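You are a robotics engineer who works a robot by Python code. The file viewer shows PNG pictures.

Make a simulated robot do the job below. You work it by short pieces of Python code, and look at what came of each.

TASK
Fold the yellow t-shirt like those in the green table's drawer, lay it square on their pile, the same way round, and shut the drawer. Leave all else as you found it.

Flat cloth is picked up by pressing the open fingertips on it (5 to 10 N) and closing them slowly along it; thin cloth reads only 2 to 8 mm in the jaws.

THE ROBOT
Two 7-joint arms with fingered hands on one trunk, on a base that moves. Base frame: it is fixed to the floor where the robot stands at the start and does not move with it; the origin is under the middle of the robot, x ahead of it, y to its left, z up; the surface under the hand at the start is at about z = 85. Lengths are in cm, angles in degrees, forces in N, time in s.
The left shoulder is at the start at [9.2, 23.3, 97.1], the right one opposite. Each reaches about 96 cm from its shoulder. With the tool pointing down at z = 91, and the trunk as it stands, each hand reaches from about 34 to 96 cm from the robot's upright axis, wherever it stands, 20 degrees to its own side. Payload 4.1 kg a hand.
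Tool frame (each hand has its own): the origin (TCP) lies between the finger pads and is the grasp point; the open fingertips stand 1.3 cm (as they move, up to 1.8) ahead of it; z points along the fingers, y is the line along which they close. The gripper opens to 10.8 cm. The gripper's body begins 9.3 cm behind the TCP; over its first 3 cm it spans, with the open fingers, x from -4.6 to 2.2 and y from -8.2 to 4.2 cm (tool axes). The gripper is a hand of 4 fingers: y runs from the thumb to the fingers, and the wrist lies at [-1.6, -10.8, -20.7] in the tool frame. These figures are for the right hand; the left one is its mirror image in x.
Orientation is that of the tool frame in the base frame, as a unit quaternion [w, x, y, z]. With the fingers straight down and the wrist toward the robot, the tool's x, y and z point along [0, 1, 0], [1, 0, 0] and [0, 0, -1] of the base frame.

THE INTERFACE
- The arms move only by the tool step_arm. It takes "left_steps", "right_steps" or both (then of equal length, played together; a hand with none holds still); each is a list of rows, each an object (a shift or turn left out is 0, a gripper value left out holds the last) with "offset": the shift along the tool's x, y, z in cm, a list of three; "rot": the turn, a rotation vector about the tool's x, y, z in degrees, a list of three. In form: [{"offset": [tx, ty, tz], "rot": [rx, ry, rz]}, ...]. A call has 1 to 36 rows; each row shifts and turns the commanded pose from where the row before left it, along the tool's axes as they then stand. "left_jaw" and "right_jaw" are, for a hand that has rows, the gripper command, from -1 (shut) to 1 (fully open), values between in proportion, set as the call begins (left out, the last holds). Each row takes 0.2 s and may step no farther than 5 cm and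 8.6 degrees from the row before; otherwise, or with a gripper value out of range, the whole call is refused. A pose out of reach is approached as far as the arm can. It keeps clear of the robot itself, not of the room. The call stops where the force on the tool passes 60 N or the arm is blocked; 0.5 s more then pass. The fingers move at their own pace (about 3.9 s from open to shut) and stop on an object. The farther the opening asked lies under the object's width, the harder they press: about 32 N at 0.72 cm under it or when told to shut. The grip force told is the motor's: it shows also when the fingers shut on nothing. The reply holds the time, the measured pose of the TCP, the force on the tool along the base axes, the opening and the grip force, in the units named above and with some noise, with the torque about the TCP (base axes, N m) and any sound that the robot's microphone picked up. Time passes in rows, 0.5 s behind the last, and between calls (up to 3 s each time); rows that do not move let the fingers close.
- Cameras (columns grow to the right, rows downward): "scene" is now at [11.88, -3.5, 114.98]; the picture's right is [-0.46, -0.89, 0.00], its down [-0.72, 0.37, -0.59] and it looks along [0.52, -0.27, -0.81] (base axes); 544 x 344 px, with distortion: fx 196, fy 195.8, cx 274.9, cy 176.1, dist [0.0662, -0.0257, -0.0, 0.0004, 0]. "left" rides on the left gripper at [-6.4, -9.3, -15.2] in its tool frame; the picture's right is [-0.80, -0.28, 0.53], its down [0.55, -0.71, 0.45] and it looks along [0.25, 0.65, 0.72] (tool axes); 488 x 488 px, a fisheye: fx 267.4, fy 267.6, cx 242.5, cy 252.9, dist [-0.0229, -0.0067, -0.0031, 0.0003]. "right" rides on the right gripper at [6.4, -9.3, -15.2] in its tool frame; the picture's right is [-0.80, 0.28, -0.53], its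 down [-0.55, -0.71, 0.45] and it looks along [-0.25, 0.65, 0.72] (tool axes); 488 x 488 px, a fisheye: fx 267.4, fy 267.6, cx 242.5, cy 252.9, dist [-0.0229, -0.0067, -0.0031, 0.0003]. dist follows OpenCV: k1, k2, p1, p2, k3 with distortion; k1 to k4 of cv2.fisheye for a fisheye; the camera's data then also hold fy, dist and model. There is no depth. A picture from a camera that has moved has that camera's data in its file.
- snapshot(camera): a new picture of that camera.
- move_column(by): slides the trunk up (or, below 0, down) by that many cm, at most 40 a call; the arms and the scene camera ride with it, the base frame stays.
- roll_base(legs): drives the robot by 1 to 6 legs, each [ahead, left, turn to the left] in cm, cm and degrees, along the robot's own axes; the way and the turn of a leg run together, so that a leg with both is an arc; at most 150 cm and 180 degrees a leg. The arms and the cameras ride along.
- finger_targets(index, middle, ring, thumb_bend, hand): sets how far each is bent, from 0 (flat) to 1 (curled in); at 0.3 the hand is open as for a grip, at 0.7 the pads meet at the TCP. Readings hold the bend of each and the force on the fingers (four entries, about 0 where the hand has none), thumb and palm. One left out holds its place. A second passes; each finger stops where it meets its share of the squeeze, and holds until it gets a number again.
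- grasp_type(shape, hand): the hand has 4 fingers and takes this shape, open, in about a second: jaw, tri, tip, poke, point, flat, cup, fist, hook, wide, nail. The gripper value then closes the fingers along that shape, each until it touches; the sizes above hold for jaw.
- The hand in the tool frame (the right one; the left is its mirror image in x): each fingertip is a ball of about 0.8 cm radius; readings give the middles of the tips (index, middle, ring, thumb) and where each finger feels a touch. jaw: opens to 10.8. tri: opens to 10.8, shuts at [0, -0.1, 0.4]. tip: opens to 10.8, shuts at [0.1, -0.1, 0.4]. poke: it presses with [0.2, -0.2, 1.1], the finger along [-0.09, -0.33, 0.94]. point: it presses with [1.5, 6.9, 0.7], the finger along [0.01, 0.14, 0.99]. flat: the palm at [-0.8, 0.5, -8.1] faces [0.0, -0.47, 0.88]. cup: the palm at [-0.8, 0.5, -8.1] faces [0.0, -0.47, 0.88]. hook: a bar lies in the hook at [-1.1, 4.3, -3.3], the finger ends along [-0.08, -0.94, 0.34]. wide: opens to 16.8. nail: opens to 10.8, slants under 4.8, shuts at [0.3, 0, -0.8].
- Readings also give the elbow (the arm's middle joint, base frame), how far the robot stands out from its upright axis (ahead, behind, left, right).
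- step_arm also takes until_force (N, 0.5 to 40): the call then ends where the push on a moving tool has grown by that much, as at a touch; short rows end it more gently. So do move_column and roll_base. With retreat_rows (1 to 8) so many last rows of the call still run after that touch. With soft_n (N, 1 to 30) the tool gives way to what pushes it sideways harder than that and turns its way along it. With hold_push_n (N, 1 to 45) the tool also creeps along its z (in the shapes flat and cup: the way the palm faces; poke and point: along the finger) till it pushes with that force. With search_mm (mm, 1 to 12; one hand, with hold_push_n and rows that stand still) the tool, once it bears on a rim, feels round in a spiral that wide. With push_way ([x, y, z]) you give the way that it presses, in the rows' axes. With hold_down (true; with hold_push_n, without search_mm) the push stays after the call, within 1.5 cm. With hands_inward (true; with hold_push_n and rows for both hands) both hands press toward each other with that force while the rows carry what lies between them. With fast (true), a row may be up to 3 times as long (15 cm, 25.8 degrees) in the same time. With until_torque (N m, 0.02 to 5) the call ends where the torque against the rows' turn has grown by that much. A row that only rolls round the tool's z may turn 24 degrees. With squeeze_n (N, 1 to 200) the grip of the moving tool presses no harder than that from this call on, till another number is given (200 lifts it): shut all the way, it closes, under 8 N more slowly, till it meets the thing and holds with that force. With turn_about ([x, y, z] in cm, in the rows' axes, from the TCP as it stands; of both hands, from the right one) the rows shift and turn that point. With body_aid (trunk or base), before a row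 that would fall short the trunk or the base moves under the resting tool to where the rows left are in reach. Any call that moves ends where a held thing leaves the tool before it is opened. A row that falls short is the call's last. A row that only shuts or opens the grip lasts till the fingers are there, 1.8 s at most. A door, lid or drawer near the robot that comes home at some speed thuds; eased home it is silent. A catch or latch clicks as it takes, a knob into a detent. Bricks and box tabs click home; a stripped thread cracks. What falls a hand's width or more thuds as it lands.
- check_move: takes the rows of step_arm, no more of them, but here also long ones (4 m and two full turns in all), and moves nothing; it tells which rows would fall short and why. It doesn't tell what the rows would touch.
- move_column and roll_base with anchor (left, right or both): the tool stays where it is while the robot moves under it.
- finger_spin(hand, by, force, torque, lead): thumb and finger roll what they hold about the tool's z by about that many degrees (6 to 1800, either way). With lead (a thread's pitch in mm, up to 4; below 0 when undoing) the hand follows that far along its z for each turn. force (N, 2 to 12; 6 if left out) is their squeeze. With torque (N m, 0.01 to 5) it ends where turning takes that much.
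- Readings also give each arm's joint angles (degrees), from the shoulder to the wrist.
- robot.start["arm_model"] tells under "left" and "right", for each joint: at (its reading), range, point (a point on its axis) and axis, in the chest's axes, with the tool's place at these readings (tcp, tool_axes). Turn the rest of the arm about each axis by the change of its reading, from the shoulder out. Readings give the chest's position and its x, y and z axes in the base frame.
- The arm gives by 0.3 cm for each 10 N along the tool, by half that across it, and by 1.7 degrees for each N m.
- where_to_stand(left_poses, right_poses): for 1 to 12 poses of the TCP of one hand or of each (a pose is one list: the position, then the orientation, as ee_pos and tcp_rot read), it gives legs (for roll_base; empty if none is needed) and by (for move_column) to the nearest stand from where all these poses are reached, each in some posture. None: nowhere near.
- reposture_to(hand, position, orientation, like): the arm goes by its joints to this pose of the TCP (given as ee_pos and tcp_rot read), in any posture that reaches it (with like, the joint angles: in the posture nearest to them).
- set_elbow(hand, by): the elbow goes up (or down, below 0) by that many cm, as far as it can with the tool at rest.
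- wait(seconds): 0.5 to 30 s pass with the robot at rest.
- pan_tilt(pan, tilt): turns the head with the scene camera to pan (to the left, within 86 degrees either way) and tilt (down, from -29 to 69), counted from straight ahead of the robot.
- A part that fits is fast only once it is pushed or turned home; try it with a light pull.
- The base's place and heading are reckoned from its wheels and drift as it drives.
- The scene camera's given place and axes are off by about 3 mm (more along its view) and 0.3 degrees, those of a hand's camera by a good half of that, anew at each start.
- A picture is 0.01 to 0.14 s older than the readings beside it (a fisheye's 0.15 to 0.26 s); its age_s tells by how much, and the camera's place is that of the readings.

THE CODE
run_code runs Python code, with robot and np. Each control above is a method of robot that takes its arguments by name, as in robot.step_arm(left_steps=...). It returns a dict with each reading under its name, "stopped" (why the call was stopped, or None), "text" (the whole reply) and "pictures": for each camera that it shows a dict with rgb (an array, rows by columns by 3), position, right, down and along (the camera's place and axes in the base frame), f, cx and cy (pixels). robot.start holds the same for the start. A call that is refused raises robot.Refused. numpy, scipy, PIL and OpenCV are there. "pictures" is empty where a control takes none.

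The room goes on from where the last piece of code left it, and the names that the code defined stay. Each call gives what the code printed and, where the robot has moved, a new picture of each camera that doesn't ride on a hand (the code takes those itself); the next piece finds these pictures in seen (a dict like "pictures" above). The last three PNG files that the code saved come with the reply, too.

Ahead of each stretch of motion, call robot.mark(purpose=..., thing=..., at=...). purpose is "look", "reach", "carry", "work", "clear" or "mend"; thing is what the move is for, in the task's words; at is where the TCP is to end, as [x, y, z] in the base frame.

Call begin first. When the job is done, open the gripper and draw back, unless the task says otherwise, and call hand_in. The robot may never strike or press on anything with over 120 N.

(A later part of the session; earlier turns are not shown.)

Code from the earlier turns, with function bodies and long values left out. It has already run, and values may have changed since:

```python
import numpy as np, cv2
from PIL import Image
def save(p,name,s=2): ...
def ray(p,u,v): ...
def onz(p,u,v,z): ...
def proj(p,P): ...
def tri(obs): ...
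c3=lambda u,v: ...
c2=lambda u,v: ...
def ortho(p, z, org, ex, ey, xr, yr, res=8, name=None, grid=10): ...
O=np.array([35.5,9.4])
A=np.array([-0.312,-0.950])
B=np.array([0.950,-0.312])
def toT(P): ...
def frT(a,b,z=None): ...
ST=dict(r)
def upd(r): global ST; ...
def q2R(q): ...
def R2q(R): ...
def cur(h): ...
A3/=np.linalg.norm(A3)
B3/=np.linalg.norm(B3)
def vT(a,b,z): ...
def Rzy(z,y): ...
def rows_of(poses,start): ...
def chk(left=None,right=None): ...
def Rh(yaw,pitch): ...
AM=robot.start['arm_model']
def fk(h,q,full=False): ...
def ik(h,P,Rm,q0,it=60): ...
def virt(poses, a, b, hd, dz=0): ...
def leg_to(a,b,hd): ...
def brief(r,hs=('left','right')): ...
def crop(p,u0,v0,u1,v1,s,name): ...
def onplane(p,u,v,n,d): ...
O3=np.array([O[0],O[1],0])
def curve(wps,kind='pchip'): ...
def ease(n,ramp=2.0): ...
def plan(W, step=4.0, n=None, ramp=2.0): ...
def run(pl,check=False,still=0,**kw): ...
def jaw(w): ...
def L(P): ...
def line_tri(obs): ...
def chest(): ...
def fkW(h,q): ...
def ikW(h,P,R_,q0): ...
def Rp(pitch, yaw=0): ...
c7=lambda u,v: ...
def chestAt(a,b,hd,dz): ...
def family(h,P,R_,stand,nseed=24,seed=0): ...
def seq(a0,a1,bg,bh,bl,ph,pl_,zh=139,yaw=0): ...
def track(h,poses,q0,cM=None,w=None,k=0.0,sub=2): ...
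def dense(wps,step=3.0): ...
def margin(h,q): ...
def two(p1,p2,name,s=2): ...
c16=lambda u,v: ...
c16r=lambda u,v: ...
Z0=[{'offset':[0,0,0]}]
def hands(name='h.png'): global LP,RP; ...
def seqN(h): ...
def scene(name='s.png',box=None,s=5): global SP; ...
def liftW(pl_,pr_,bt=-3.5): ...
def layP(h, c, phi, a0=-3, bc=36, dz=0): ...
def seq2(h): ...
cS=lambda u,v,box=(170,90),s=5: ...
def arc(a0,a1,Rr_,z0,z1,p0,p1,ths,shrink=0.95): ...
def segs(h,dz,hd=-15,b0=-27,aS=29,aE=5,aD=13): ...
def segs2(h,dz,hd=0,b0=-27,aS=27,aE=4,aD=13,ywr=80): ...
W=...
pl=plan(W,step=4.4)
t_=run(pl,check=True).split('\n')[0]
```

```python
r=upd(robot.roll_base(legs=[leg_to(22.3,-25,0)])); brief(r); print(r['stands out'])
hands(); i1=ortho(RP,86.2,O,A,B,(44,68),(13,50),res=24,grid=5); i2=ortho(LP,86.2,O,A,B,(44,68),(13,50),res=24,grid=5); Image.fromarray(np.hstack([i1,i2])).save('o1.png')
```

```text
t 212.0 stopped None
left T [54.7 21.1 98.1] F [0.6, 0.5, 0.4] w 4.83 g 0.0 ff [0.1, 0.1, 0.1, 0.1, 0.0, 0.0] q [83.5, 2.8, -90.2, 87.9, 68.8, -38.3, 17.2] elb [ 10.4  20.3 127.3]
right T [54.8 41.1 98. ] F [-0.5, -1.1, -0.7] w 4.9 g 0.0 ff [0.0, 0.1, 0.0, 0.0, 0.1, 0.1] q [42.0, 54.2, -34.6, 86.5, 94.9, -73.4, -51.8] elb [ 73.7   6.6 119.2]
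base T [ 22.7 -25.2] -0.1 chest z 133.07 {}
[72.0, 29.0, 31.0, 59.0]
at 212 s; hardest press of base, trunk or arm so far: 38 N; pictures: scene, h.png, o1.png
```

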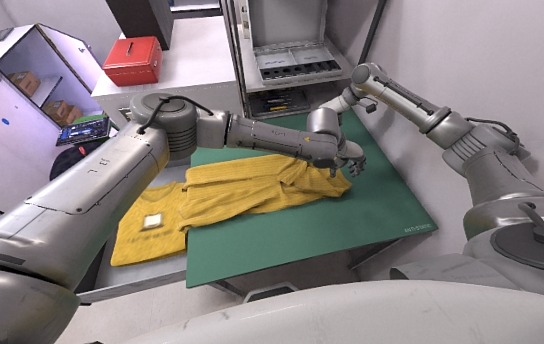

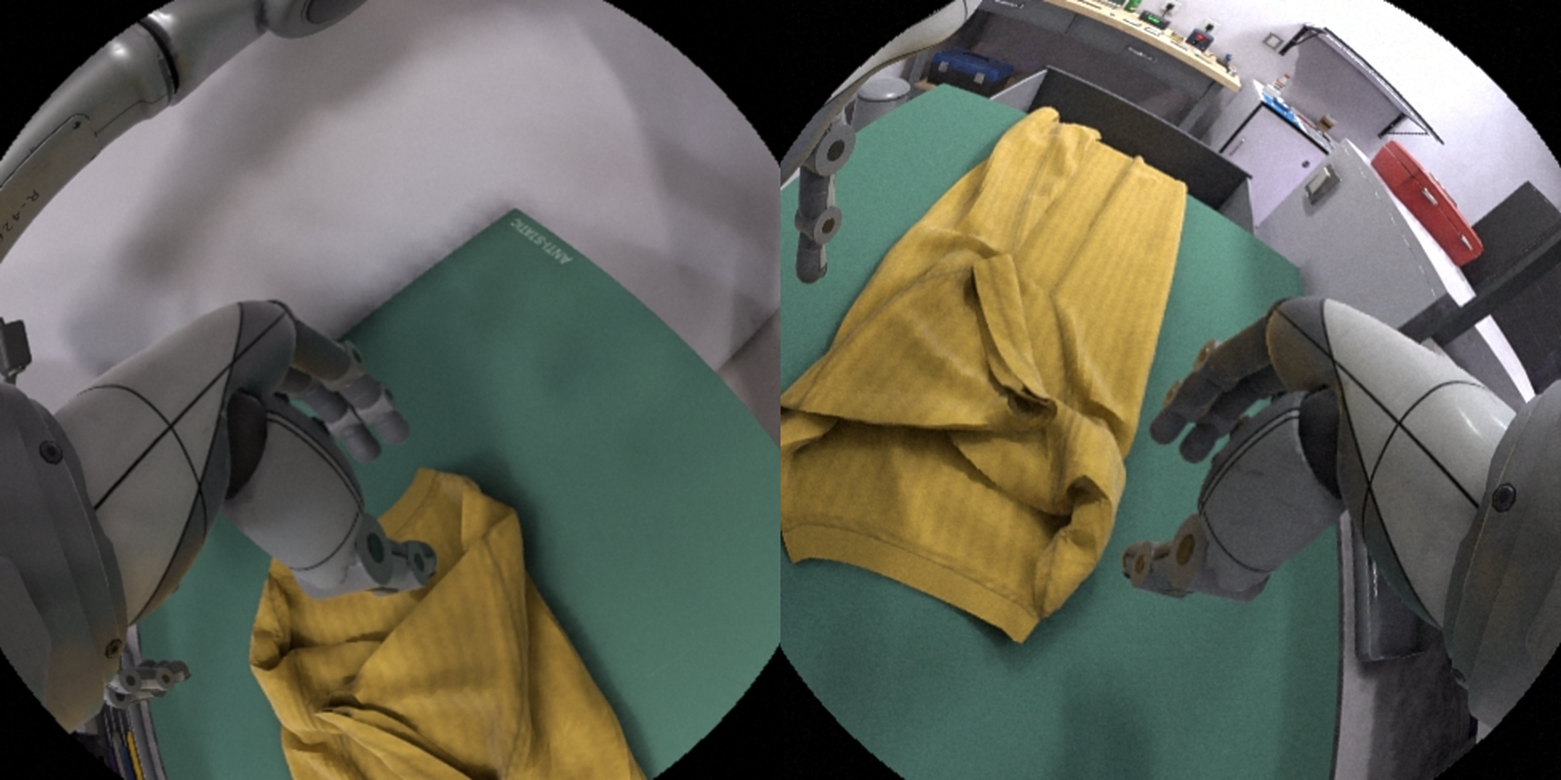

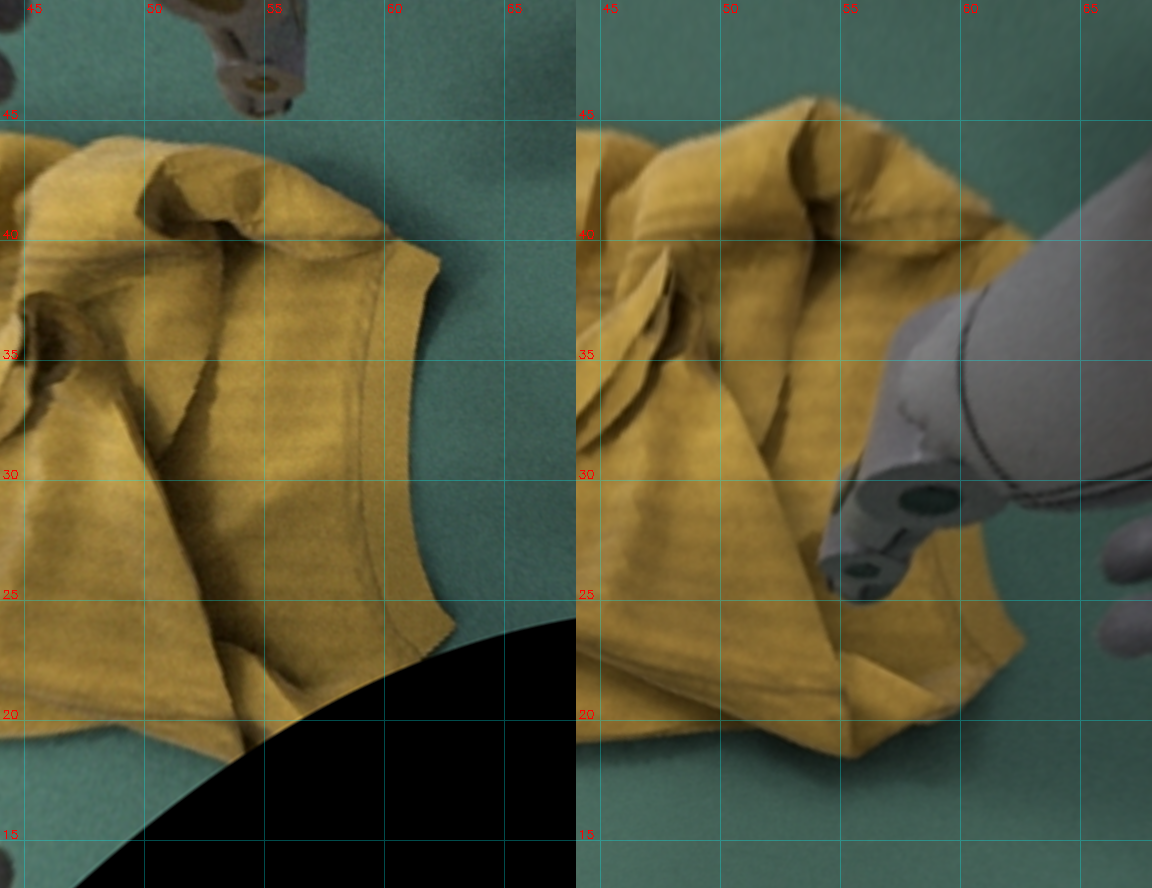

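```python
W={'left':[(frT(57.8,21.0,91.5),Rp(0,-102)),(frT(58.1,21.0,87.7),Rp(0,-103))],'right':[(frT(56.8,41.3,91.5),Rp(0,88)),(frT(57.1,41.3,87.7),Rp(0,90))]}
pl=plan(W,step=2.5); t_=run(pl,check=True).split('\n')[0]; print(len(pl['left']),t_)
if t_.startswith('every'):
    r=run(pl); brief(r); print(r['stands out'])
    if r['stopped'] is None:
        r=upd(robot.step_arm(left_steps=[{'offset':[0,0,0.45]}]*2+Z0*6,right_steps=[{'offset':[0,0,0.45]}]*2+Z0*6,hold_push_n=6)); brief(r)
    hands()
```

```text
7 every row is in reach
t 213.9 stopped None
left T [58.2 21.  87.6] F [-1.1, -0.5, 2.4] w 4.83 g 0.2 ff [0.0, 0.1, 0.1, 0.0, 0.0, 0.0] q [76.3, -10.7, -91.7, 62.7, 88.9, -35.6, -19.7] elb [ 17.   15.7 121.1]
right T [57.2 41.3 87.6] F [-0.8, 0.4, 1.1] w 4.9 g 0.1 ff [0.1, 0.0, 0.1, 0.0, 0.0, 0.1] q [42.7, 45.5, -36.9, 65.8, 95.9, -77.7, -78.5] elb [ 69.4   8.8 115.8]
base T [ 22.6 -25.2] -0.1 chest z 133.02 {}
[72.0, 29.0, 32.0, 55.0]
t 216.3 stopped None
left T [58.1 21.  86.7] F [-0.3, -0.2, 5.5] w 4.83 g 0.0 ff [0.0, 0.1, 0.0, 0.1, 0.0, 0.1] q [75.2, -11.5, -91.7, 60.8, 89.2, -35.7, -21.3] elb [ 17.2  15.2 120.4]
right T [57.  41.3 86.8] F [-2.1, -0.2, 6.0] w 4.86 g 0.1 ff [0.0, 0.0, 0.1, 0.1, 0.0, 0.0] q [42.7, 44.4, -36.8, 63.7, 95.8, -77.6, -80.2] elb [ 68.8   9.  115.4]
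base T [ 22.6 -25.2] -0.1 chest z 133.03 {}
at 216 s; hardest press of base, trunk or arm so far: 38 N; pictures: scene, h.png
```

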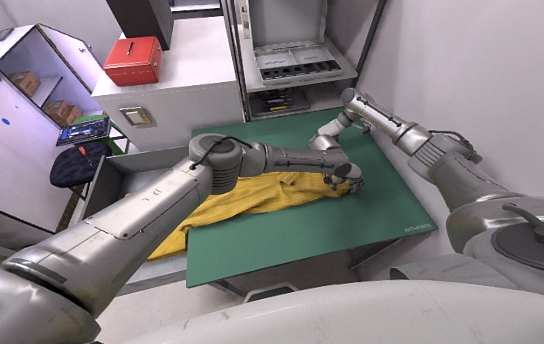

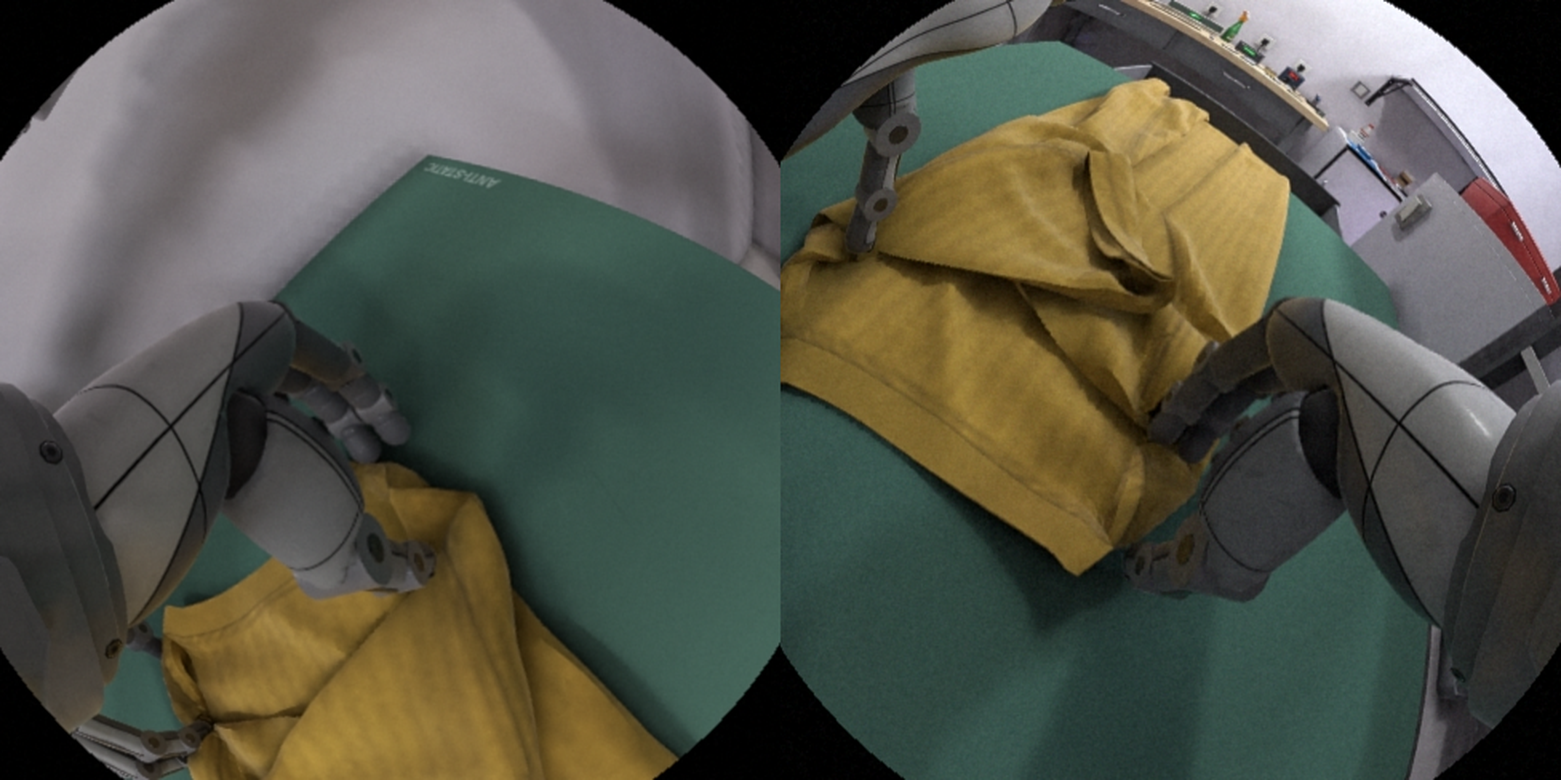

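```python
print(list(ST.keys()))
hands()
scene(box=(120,40,440,300),s=3)
```

```text
['stopped', 'text', 't', 'left_ee_pos', 'left_tcp_rot', 'left_wrist_force', 'left_mean force', 'left_moment', 'left_width', 'left_grip_force', 'left_shape', 'left_bend', 'left_finger forces', 'left_fingertips', 'left_joint angles', 'left_elbow', 'right_ee_pos', 'right_tcp_rot', 'right_wrist_force', 'right_mean force', 'right_moment', 'right_width', 'right_grip_force', 'right_shape', 'right_bend', 'right_finger forces', 'right_fingertips', 'right_joint angles', 'right_elbow', "left joints allow a turn about the tool's z of", "right joints allow a turn about the tool's z of", 'trunk travel left (down, up)', 'robot x, y, heading', 'stands out', 'chest position', 'chest axes', 'head pan, tilt', 'hardest press of base, trunk or arm so far', 'stops so far', 'pictures']
at 216 s; hardest press of base, trunk or arm so far: 38 N; pictures: h.png, s.png
```

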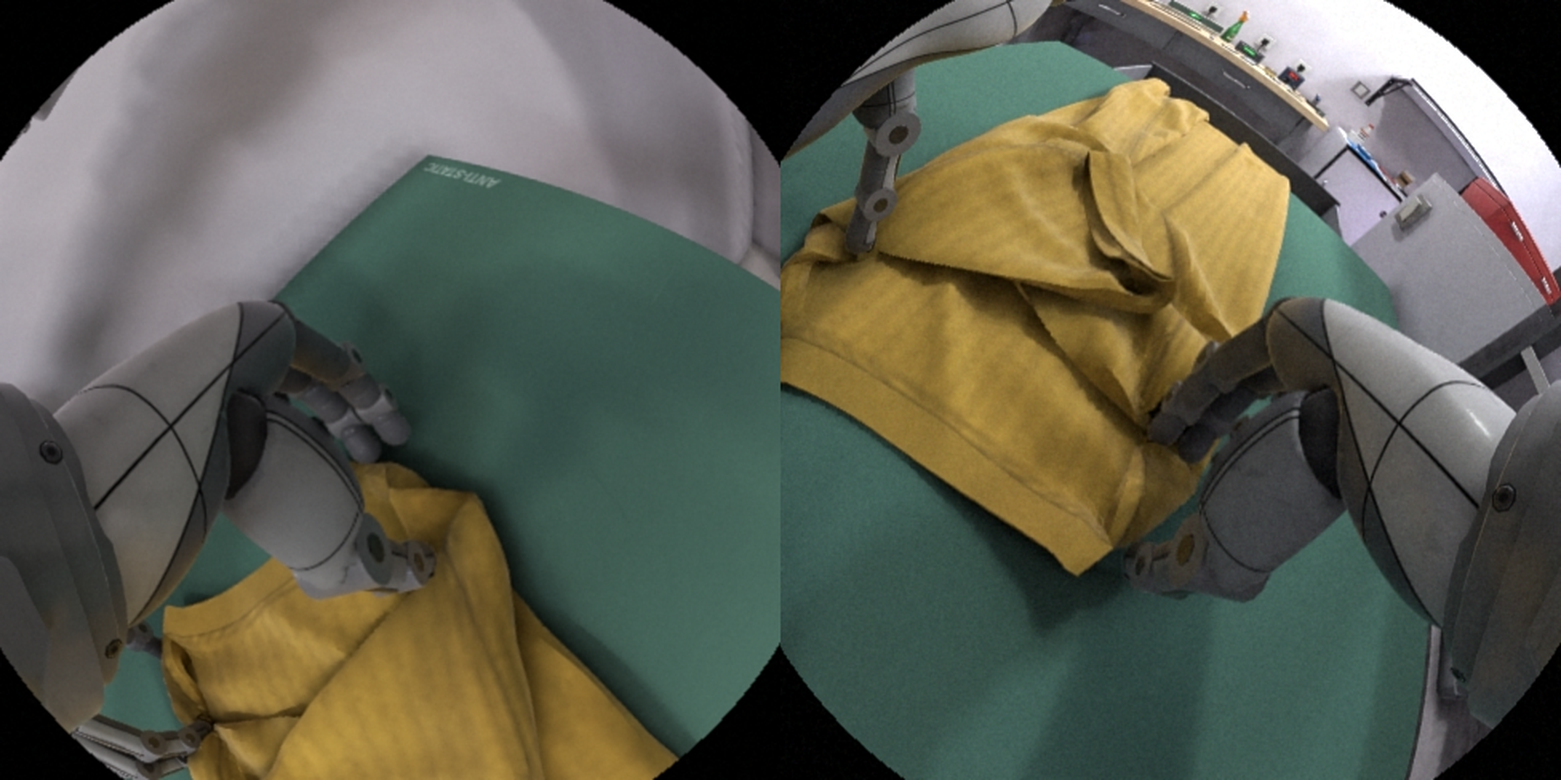

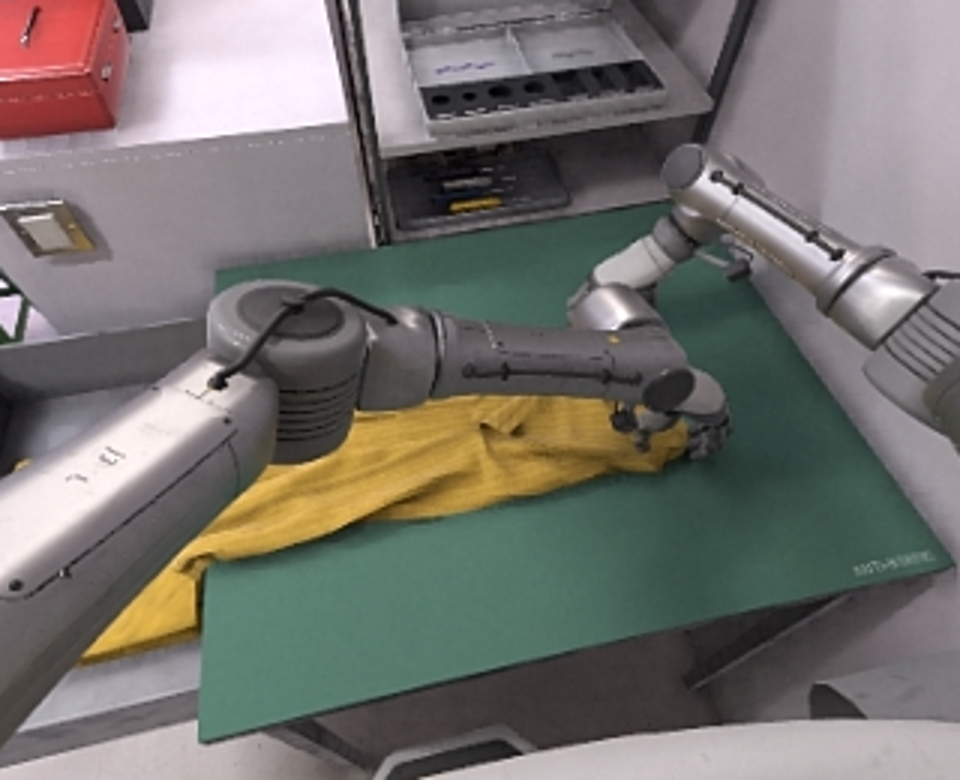

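```python
robot.mark(purpose='reach',thing='shoulder corners of the yellow t-shirt',at=L(cur('left')[0]))
r=upd(robot.step_arm(left_steps=Z0*2,right_steps=Z0*2,hold_push_n=6,left_jaw=-1,right_jaw=-1))
brief(r)
hands()
```

```text
t 220.2 stopped None
left T [58.2 21.  86.6] F [1.9, -0.9, 5.0] w 0.0 g 31.5 ff [0.1, 0.0, 0.0, 0.0, 0.0, 0.1] q [75.0, -11.6, -91.7, 60.9, 88.9, -35.5, -21.2] elb [ 17.2  15.2 120.3]
right T [57.1 41.3 86.6] F [-0.2, -1.3, 4.5] w 0.0 g 31.7 ff [0.0, 0.1, 0.0, 0.0, 0.0, 0.0] q [42.6, 44.4, -37.0, 63.9, 95.5, -77.3, -80.0] elb [ 68.8   9.  115.4]
base T [ 22.6 -25.2] -0.1 chest z 133.02 {}
at 221 s; hardest press of base, trunk or arm so far: 38 N; pictures: scene, h.png
```

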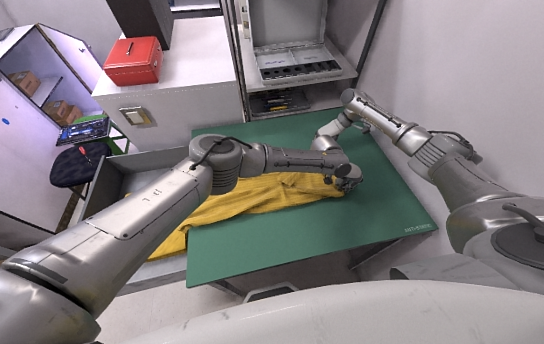

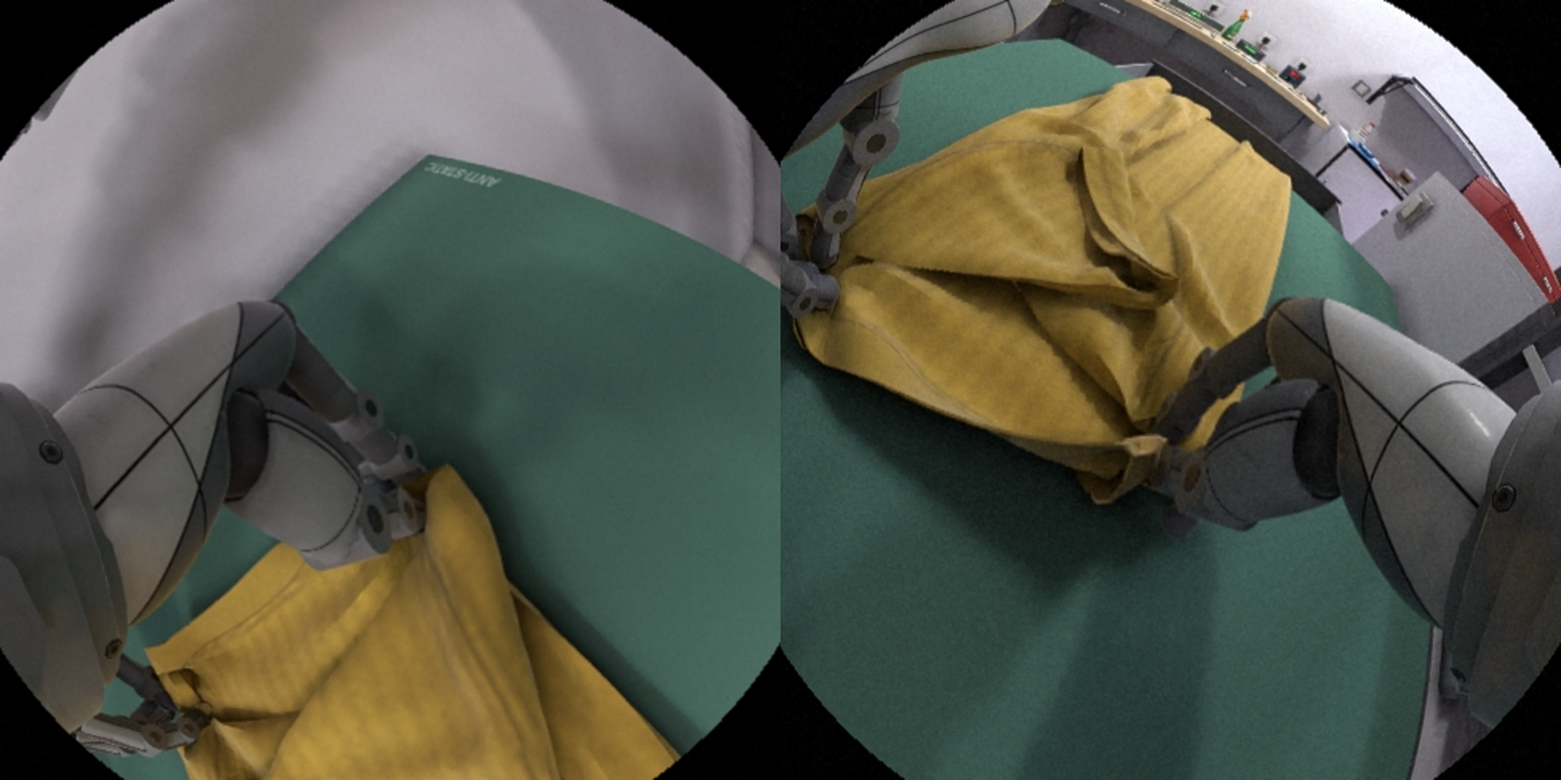

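```python
W={'left':[(frT(57.8,20.7,91),Rp(0,-101)),(frT(56.3,20.2,97),Rp(0,-97))],
   'right':[(frT(56.9,41.8,91),Rp(0,90)),(frT(56.0,42.8,97),Rp(0,90))]}
pl=plan(W,step=2.0)
print(run(pl,check=True))
robot.mark(purpose='work',thing='fold the yellow t-shirt in half',at=L(W['left'][-1][0]))
r=run(pl); brief(r)
hands()
scene(box=(120,40,440,300),s=3)
```

```text
every row is in reach
left fingertips at the last pose, as now bent (base frame): [[36.3, -50.0, 96.5], [37.9, -50.9, 96.4], [39.7, -51.4, 97.0], [37.7, -49.2, 96.6]]
right fingertips at the last pose, as now bent (base frame): [[58.5, -54.8, 96.5], [59.3, -58.5, 97.0], [61.4, -57.3, 96.7], [58.6, -56.2, 96.9]]
t 223.1 stopped None
left T [56.2 20.2 96.9] F [0.1, 0.1, -0.4] w 0.0 g 31.7 ff [0.1, 0.1, 0.0, 0.1, 0.0, 0.1] q [84.1, -0.4, -90.7, 83.6, 75.7, -36.5, 7.9] elb [ 12.4  19.6 127.1]
right T [56.  42.8 96.8] F [-0.6, 0.3, -1.4] w 0.0 g 31.6 ff [0.0, 0.0, 0.1, 0.1, 0.0, 0.0] q [46.8, 49.2, -34.3, 73.3, 97.5, -82.9, -69.5] elb [ 70.8   9.8 119.3]
base T [ 22.6 -25.2] -0.1 chest z 133.06 {}
at 223 s; hardest press of base, trunk or arm so far: 38 N; pictures: scene, h.png, s.png
```

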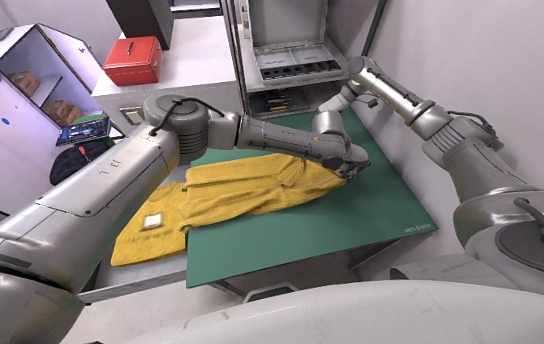

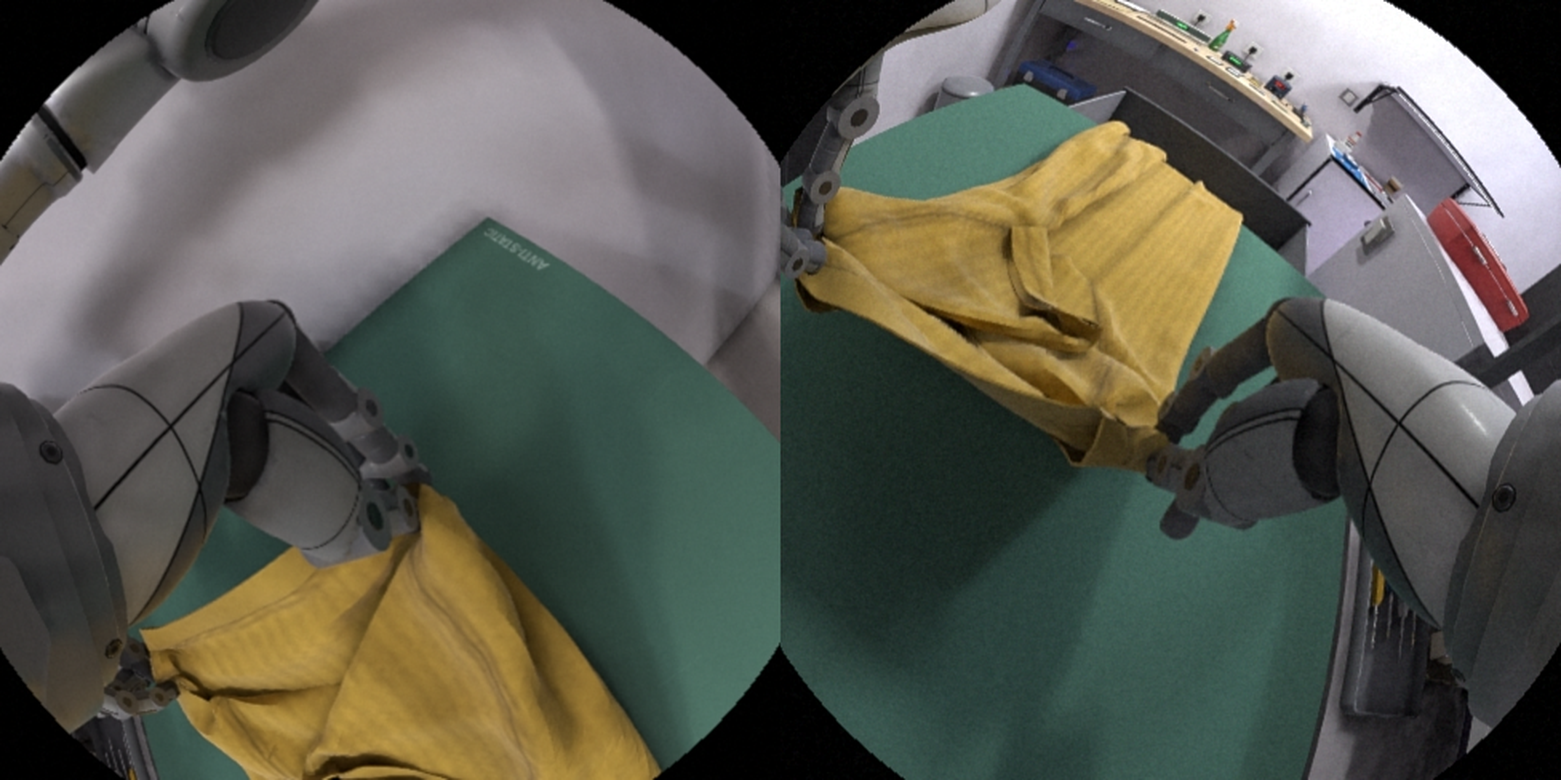

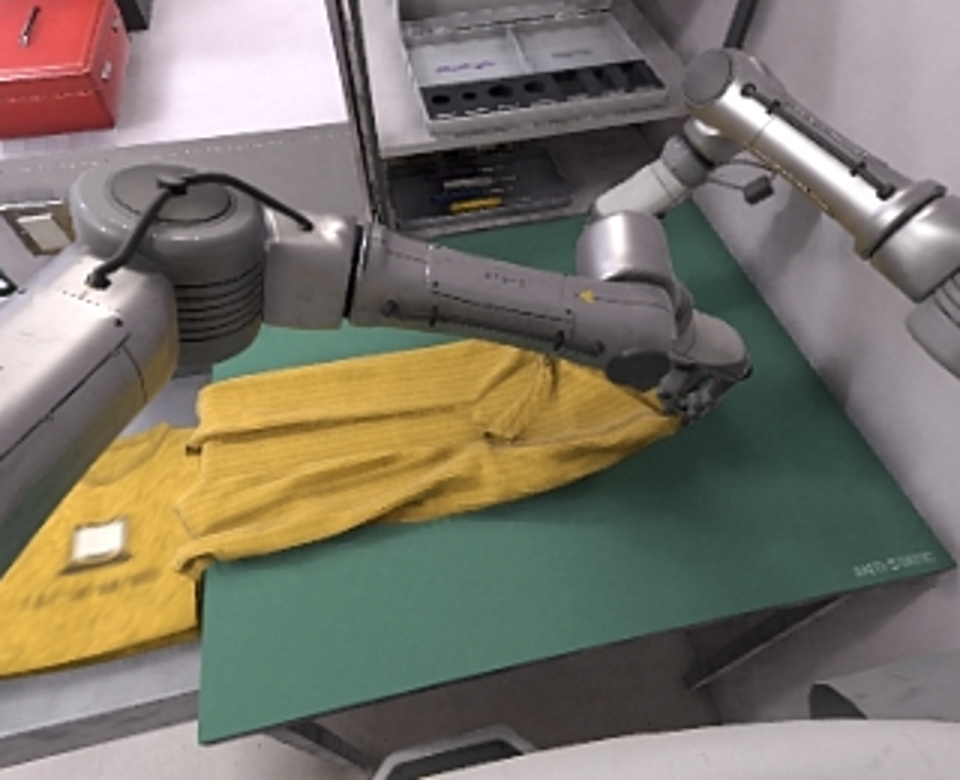

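```python
crop(RP,0,90,300,350,5,'a.png'); crop(LP,60,260,400,488,4,'b.png')
poses={'left':[(frT(52,20.2,104.5),Rp(0,-94)),(frT(46,20.2,110),Rp(0,-92)),(frT(41,20.2,113),Rp(0,-90))],
 'right':[(frT(52,43,104.5),Rp(0,90)),(frT(46,43,110),Rp(0,90)),(frT(41,43,113),Rp(0,90))]}
pl=plan(poses,step=3)
print(run(pl,check=True))
for h in pl:
    o=track(h,pl[h],ST[h+'_joint angles'],k=0.1)
    for q,e,pts in o: print(h,np.round(q),round(e,2),toT(pts[3]))
```

```text
every row is in reach
left fingertips at the last pose, as now bent (base frame): [[40.9, -35.8, 112.6], [42.8, -36.1, 112.6], [44.6, -36.8, 113.0], [42.2, -34.7, 112.7]]
right fingertips at the last pose, as now bent (base frame): [[63.6, -40.5, 112.5], [64.3, -44.3, 113.1], [66.4, -43.1, 112.8], [63.4, -41.8, 113.1]]
left [ 84.   0. -90.  84.  75. -38.   8.] 0.0 [ 12.1  20.1 127.1]
left [ 84.   2. -88.  88.  74. -40.  10.] 0.0 [ 11.   20.6 127.8]
left [ 85.   5. -86.  92.  73. -42.  13.] 0.0 [  9.3  21.4 129. ]
left [ 86.   9. -84.  97.  72. -44.  16.] 0.0 [  7.4  22.  130.1]
left [ 86.  12. -83. 101.  72. -46.  18.] 0.0 [  5.4  22.4 131.2]
left [ 87.  16. -81. 106.  72. -47.  20.] 0.0 [  3.2  22.8 132.2]
left [ 87.  20. -80. 110.  73. -49.  21.] 0.0 [  0.8  23.  133.1]
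left [ 87.  23. -79. 114.  73. -50.  22.] 0.0 [ -1.6  23.  133.9]
left [ 87.  26. -78. 117.  74. -51.  23.] 0.0 [ -3.3  22.9 134.4]
left [ 87.  27. -77. 118.  74. -51.  23.] 0.0 [ -4.2  22.9 134.5]
right [ 48.  49. -35.  73.  98. -83. -69.] 0.0 [ 70.8  10.4 119.5]
right [ 49.  50. -35.  75.  99. -84. -67.] 0.0 [ 71.   10.5 120.3]
right [ 50.  51. -35.  78.  99. -84. -63.] 0.0 [ 71.2  10.9 121.3]
right [ 52.  51. -35.  80. 100. -84. -60.] 0.0 [ 71.2  11.3 122.2]
right [ 53.  51. -35.  83. 100. -84. -56.] 0.0 [ 70.9  11.9 123. ]
right [ 55.  51. -36.  85. 101. -84. -53.] 0.0 [ 70.4  12.6 123.8]
right [ 57.  50. -37.  86. 101. -84. -49.] 0.0 [ 69.8  13.4 124.6]
right [ 59.  49. -38.  88. 101. -84. -46.] 0.0 [ 68.9  14.3 125.3]
right [ 61.  48. -39.  88. 100. -83. -44.] 0.0 [ 68.3  14.9 125.8]
right [ 62.  48. -39.  88. 101. -83. -43.] 0.0 [ 68.   15.2 126.1]
at 223 s; hardest press of base, trunk or arm so far: 38 N; pictures: scene, a.png, b.png
```

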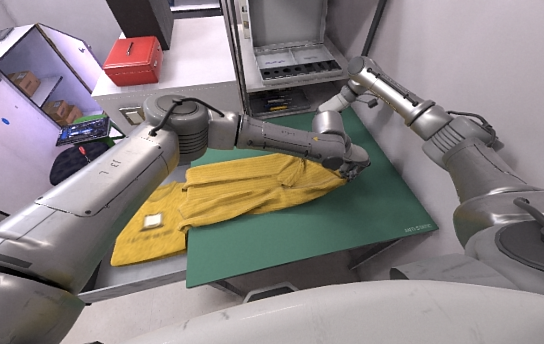

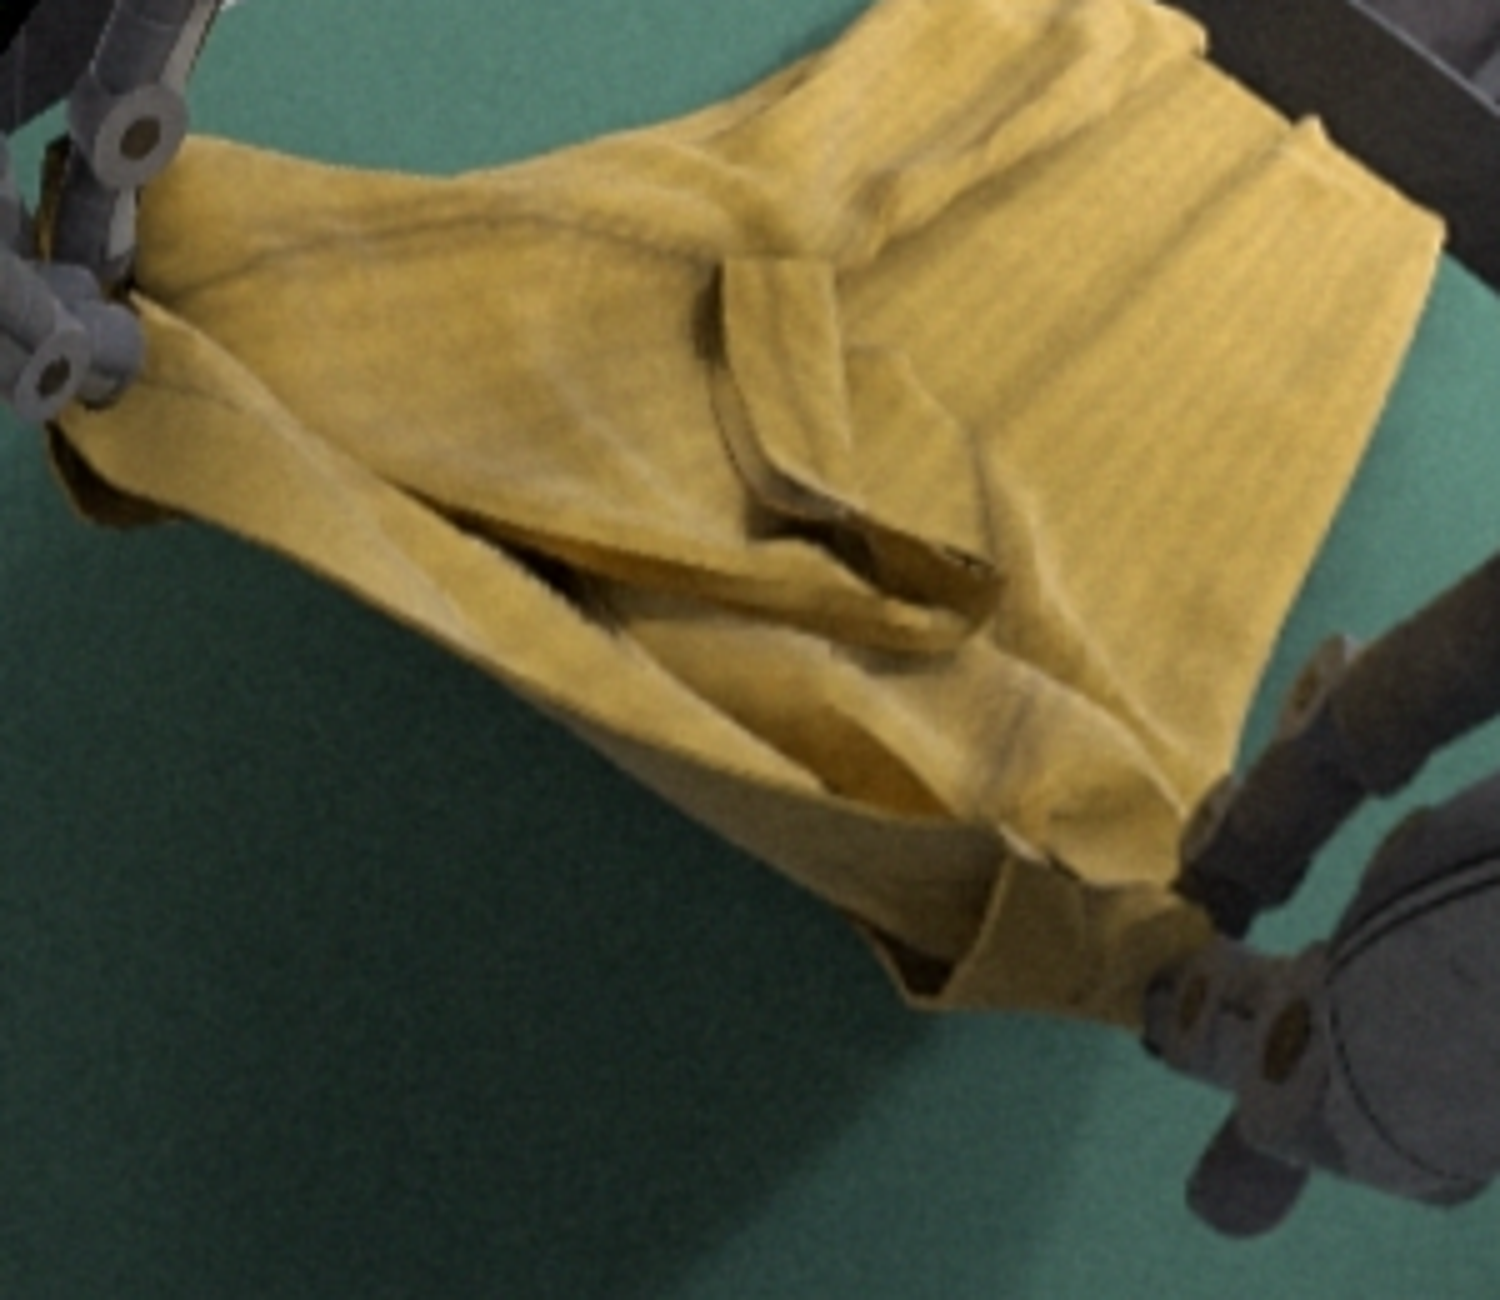

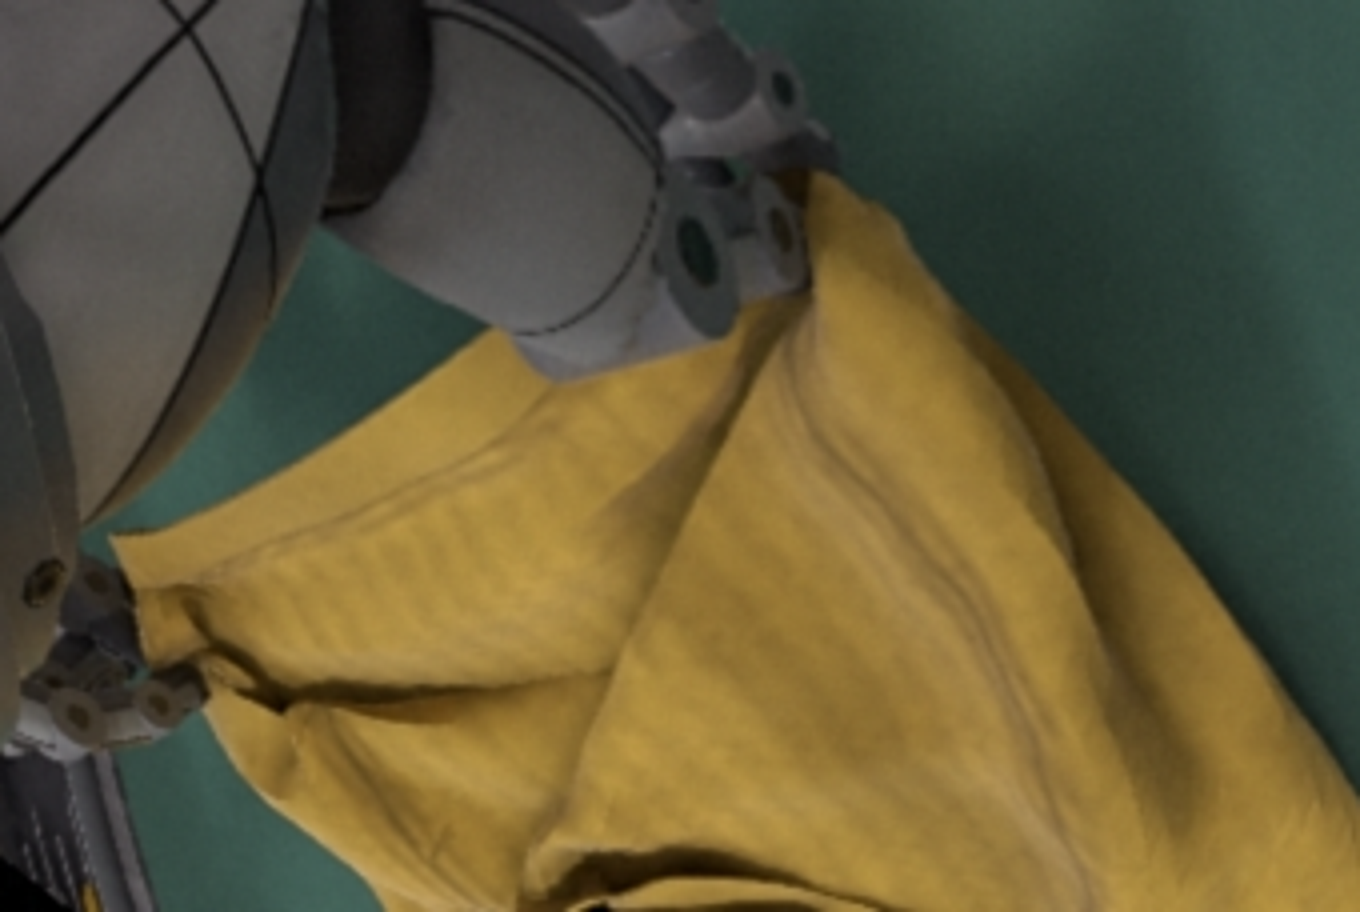

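```python
poses={'left':[(frT(52,20.1,104.2),Rp(0,-94)),(frT(43,20.0,111),Rp(0,-90))],
 'right':[(frT(52,43.1,104.2),Rp(-4,90)),(frT(43,43.3,111),Rp(-8,88))]}
pl=plan(poses,step=2.5)
print(run(pl,check=True).split('\n')[0])
o=track('right',pl['right'],ST['right_joint angles'],k=0.1)
for q,e,pts in o: print(np.round(q),round(e,2),toT(pts[3]))
print(AM['right']['range'])
```

```text
every row is in reach
[ 48.  49. -35.  73.  98. -83. -69.] 0.0 [ 70.8  10.4 119.5]
[ 49.  50. -35.  75.  98. -83. -66.] 0.0 [ 71.   10.6 120.3]
[ 50.  51. -36.  78.  97. -84. -63.] 0.0 [ 71.1  11.  121.3]
[ 52.  51. -37.  81.  97. -84. -59.] 0.0 [ 71.   11.5 122.3]
[ 54.  51. -38.  83.  97. -85. -55.] 0.0 [ 70.7  12.1 123.2]
[ 56.  51. -39.  85.  97. -85. -52.] 0.0 [ 70.3  12.8 124. ]
[ 58.  50. -40.  86.  96. -85. -48.] 0.0 [ 69.7  13.6 124.9]
[ 60.  50. -42.  88.  96. -85. -44.] 0.0 [ 68.9  14.4 125.7]
[ 62.  49. -43.  89.  96. -84. -41.] 0.0 [ 68.2  15.1 126.3]
[ 63.  49. -44.  89.  96. -84. -40.] 0.0 [ 67.9  15.4 126.7]
[[-66.0, 170.0], [-23.0, 147.0], [-147.0, 147.0], [2.0, 144.0], [-164.0, 164.0], [-115.0, 115.0], [-172.0, 172.0]]
at 223 s; hardest press of base, trunk or arm so far: 38 N; pictures: scene
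```

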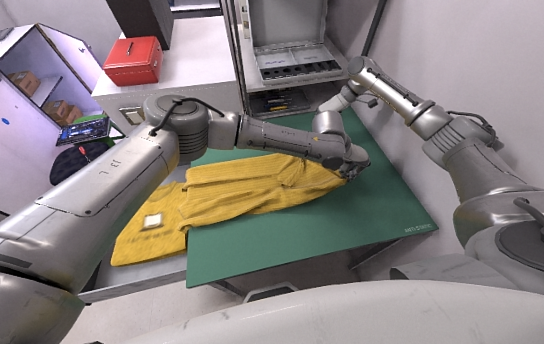

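```python
robot.mark(purpose='work',thing='fold the yellow t-shirt in half',at=L(poses['left'][-1][0]))
r=run(pl); brief(r)
hands()
scene(box=(120,40,440,300),s=3)
```

```text
t 226.0 stopped None
left T [ 43.   20.1 111. ] F [2.8, -0.9, 0.0] w 0.0 g 31.8 ff [0.0, 0.1, 0.1, 0.0, 0.0, 0.0] q [90.8, 24.8, -83.9, 115.8, 71.8, -44.5, 26.4] elb [ -2.   22.7 136.6]
right T [ 42.9  43.3 110.9] F [-0.4, 0.0, -0.6] w 0.0 g 32.4 ff [0.1, 0.0, 0.0, 0.0, 0.0, 0.0] q [60.9, 46.9, -39.8, 89.6, 92.8, -87.0, -39.2] elb [ 67.3  15.  125.4]
base T [ 22.6 -25.2] -0.1 chest z 133.08 {}
at 227 s; hardest press of base, trunk or arm so far: 38 N; pictures: scene, h.png, s.png
```

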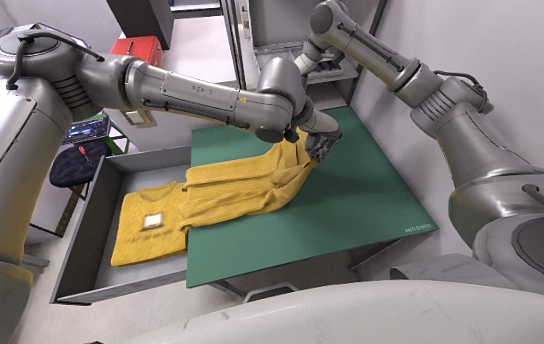

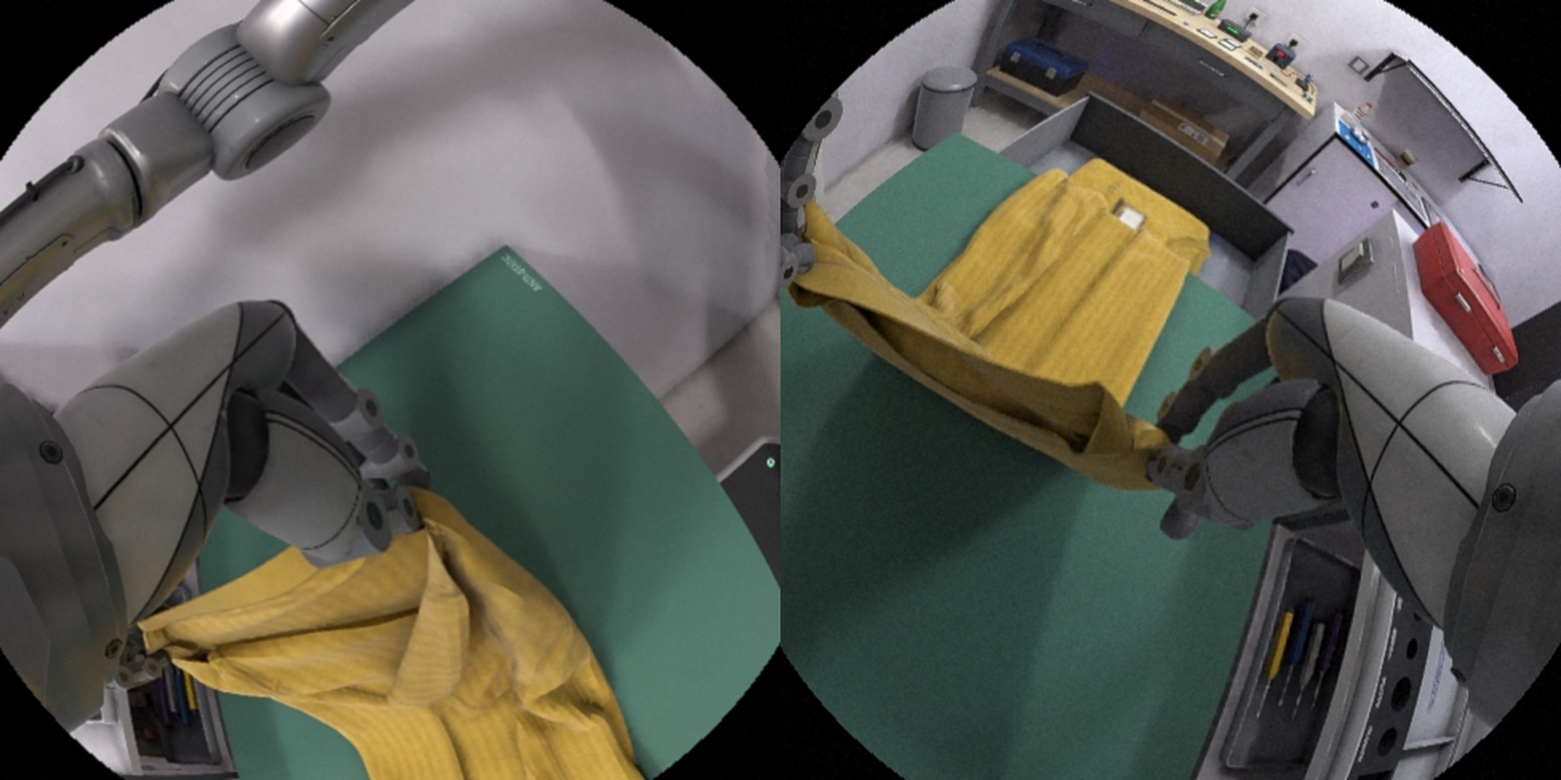

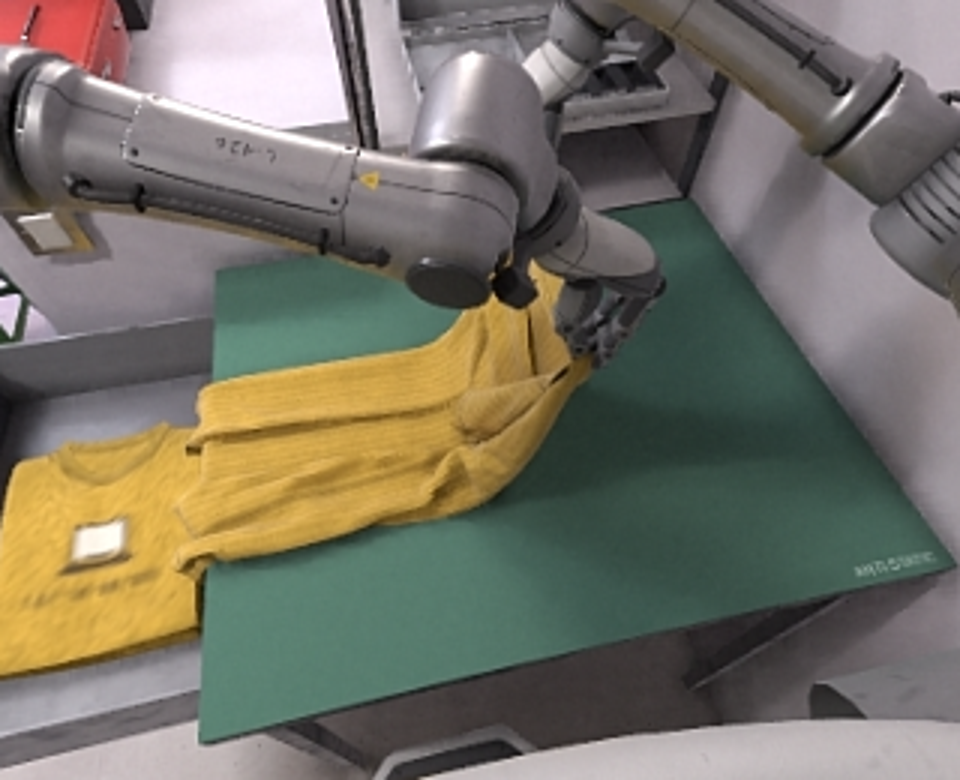

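```python
print(AM['left']['range'])
print(ST['trunk travel left (down, up)'], ST['stands out'])
ortho(SP,85.5,O3,A3,B3,(-15,65),(0,65),res=12,grid=5,name='o.png');
```

```text
[[-66.0, 170.0], [-23.0, 147.0], [-147.0, 147.0], [2.0, 144.0], [-164.0, 164.0], [-115.0, 115.0], [-172.0, 172.0]]
[-83.8, 10.2] [75.0, 29.0, 32.0, 53.0]
at 227 s; hardest press of base, trunk or arm so far: 38 N; pictures: o.png
```

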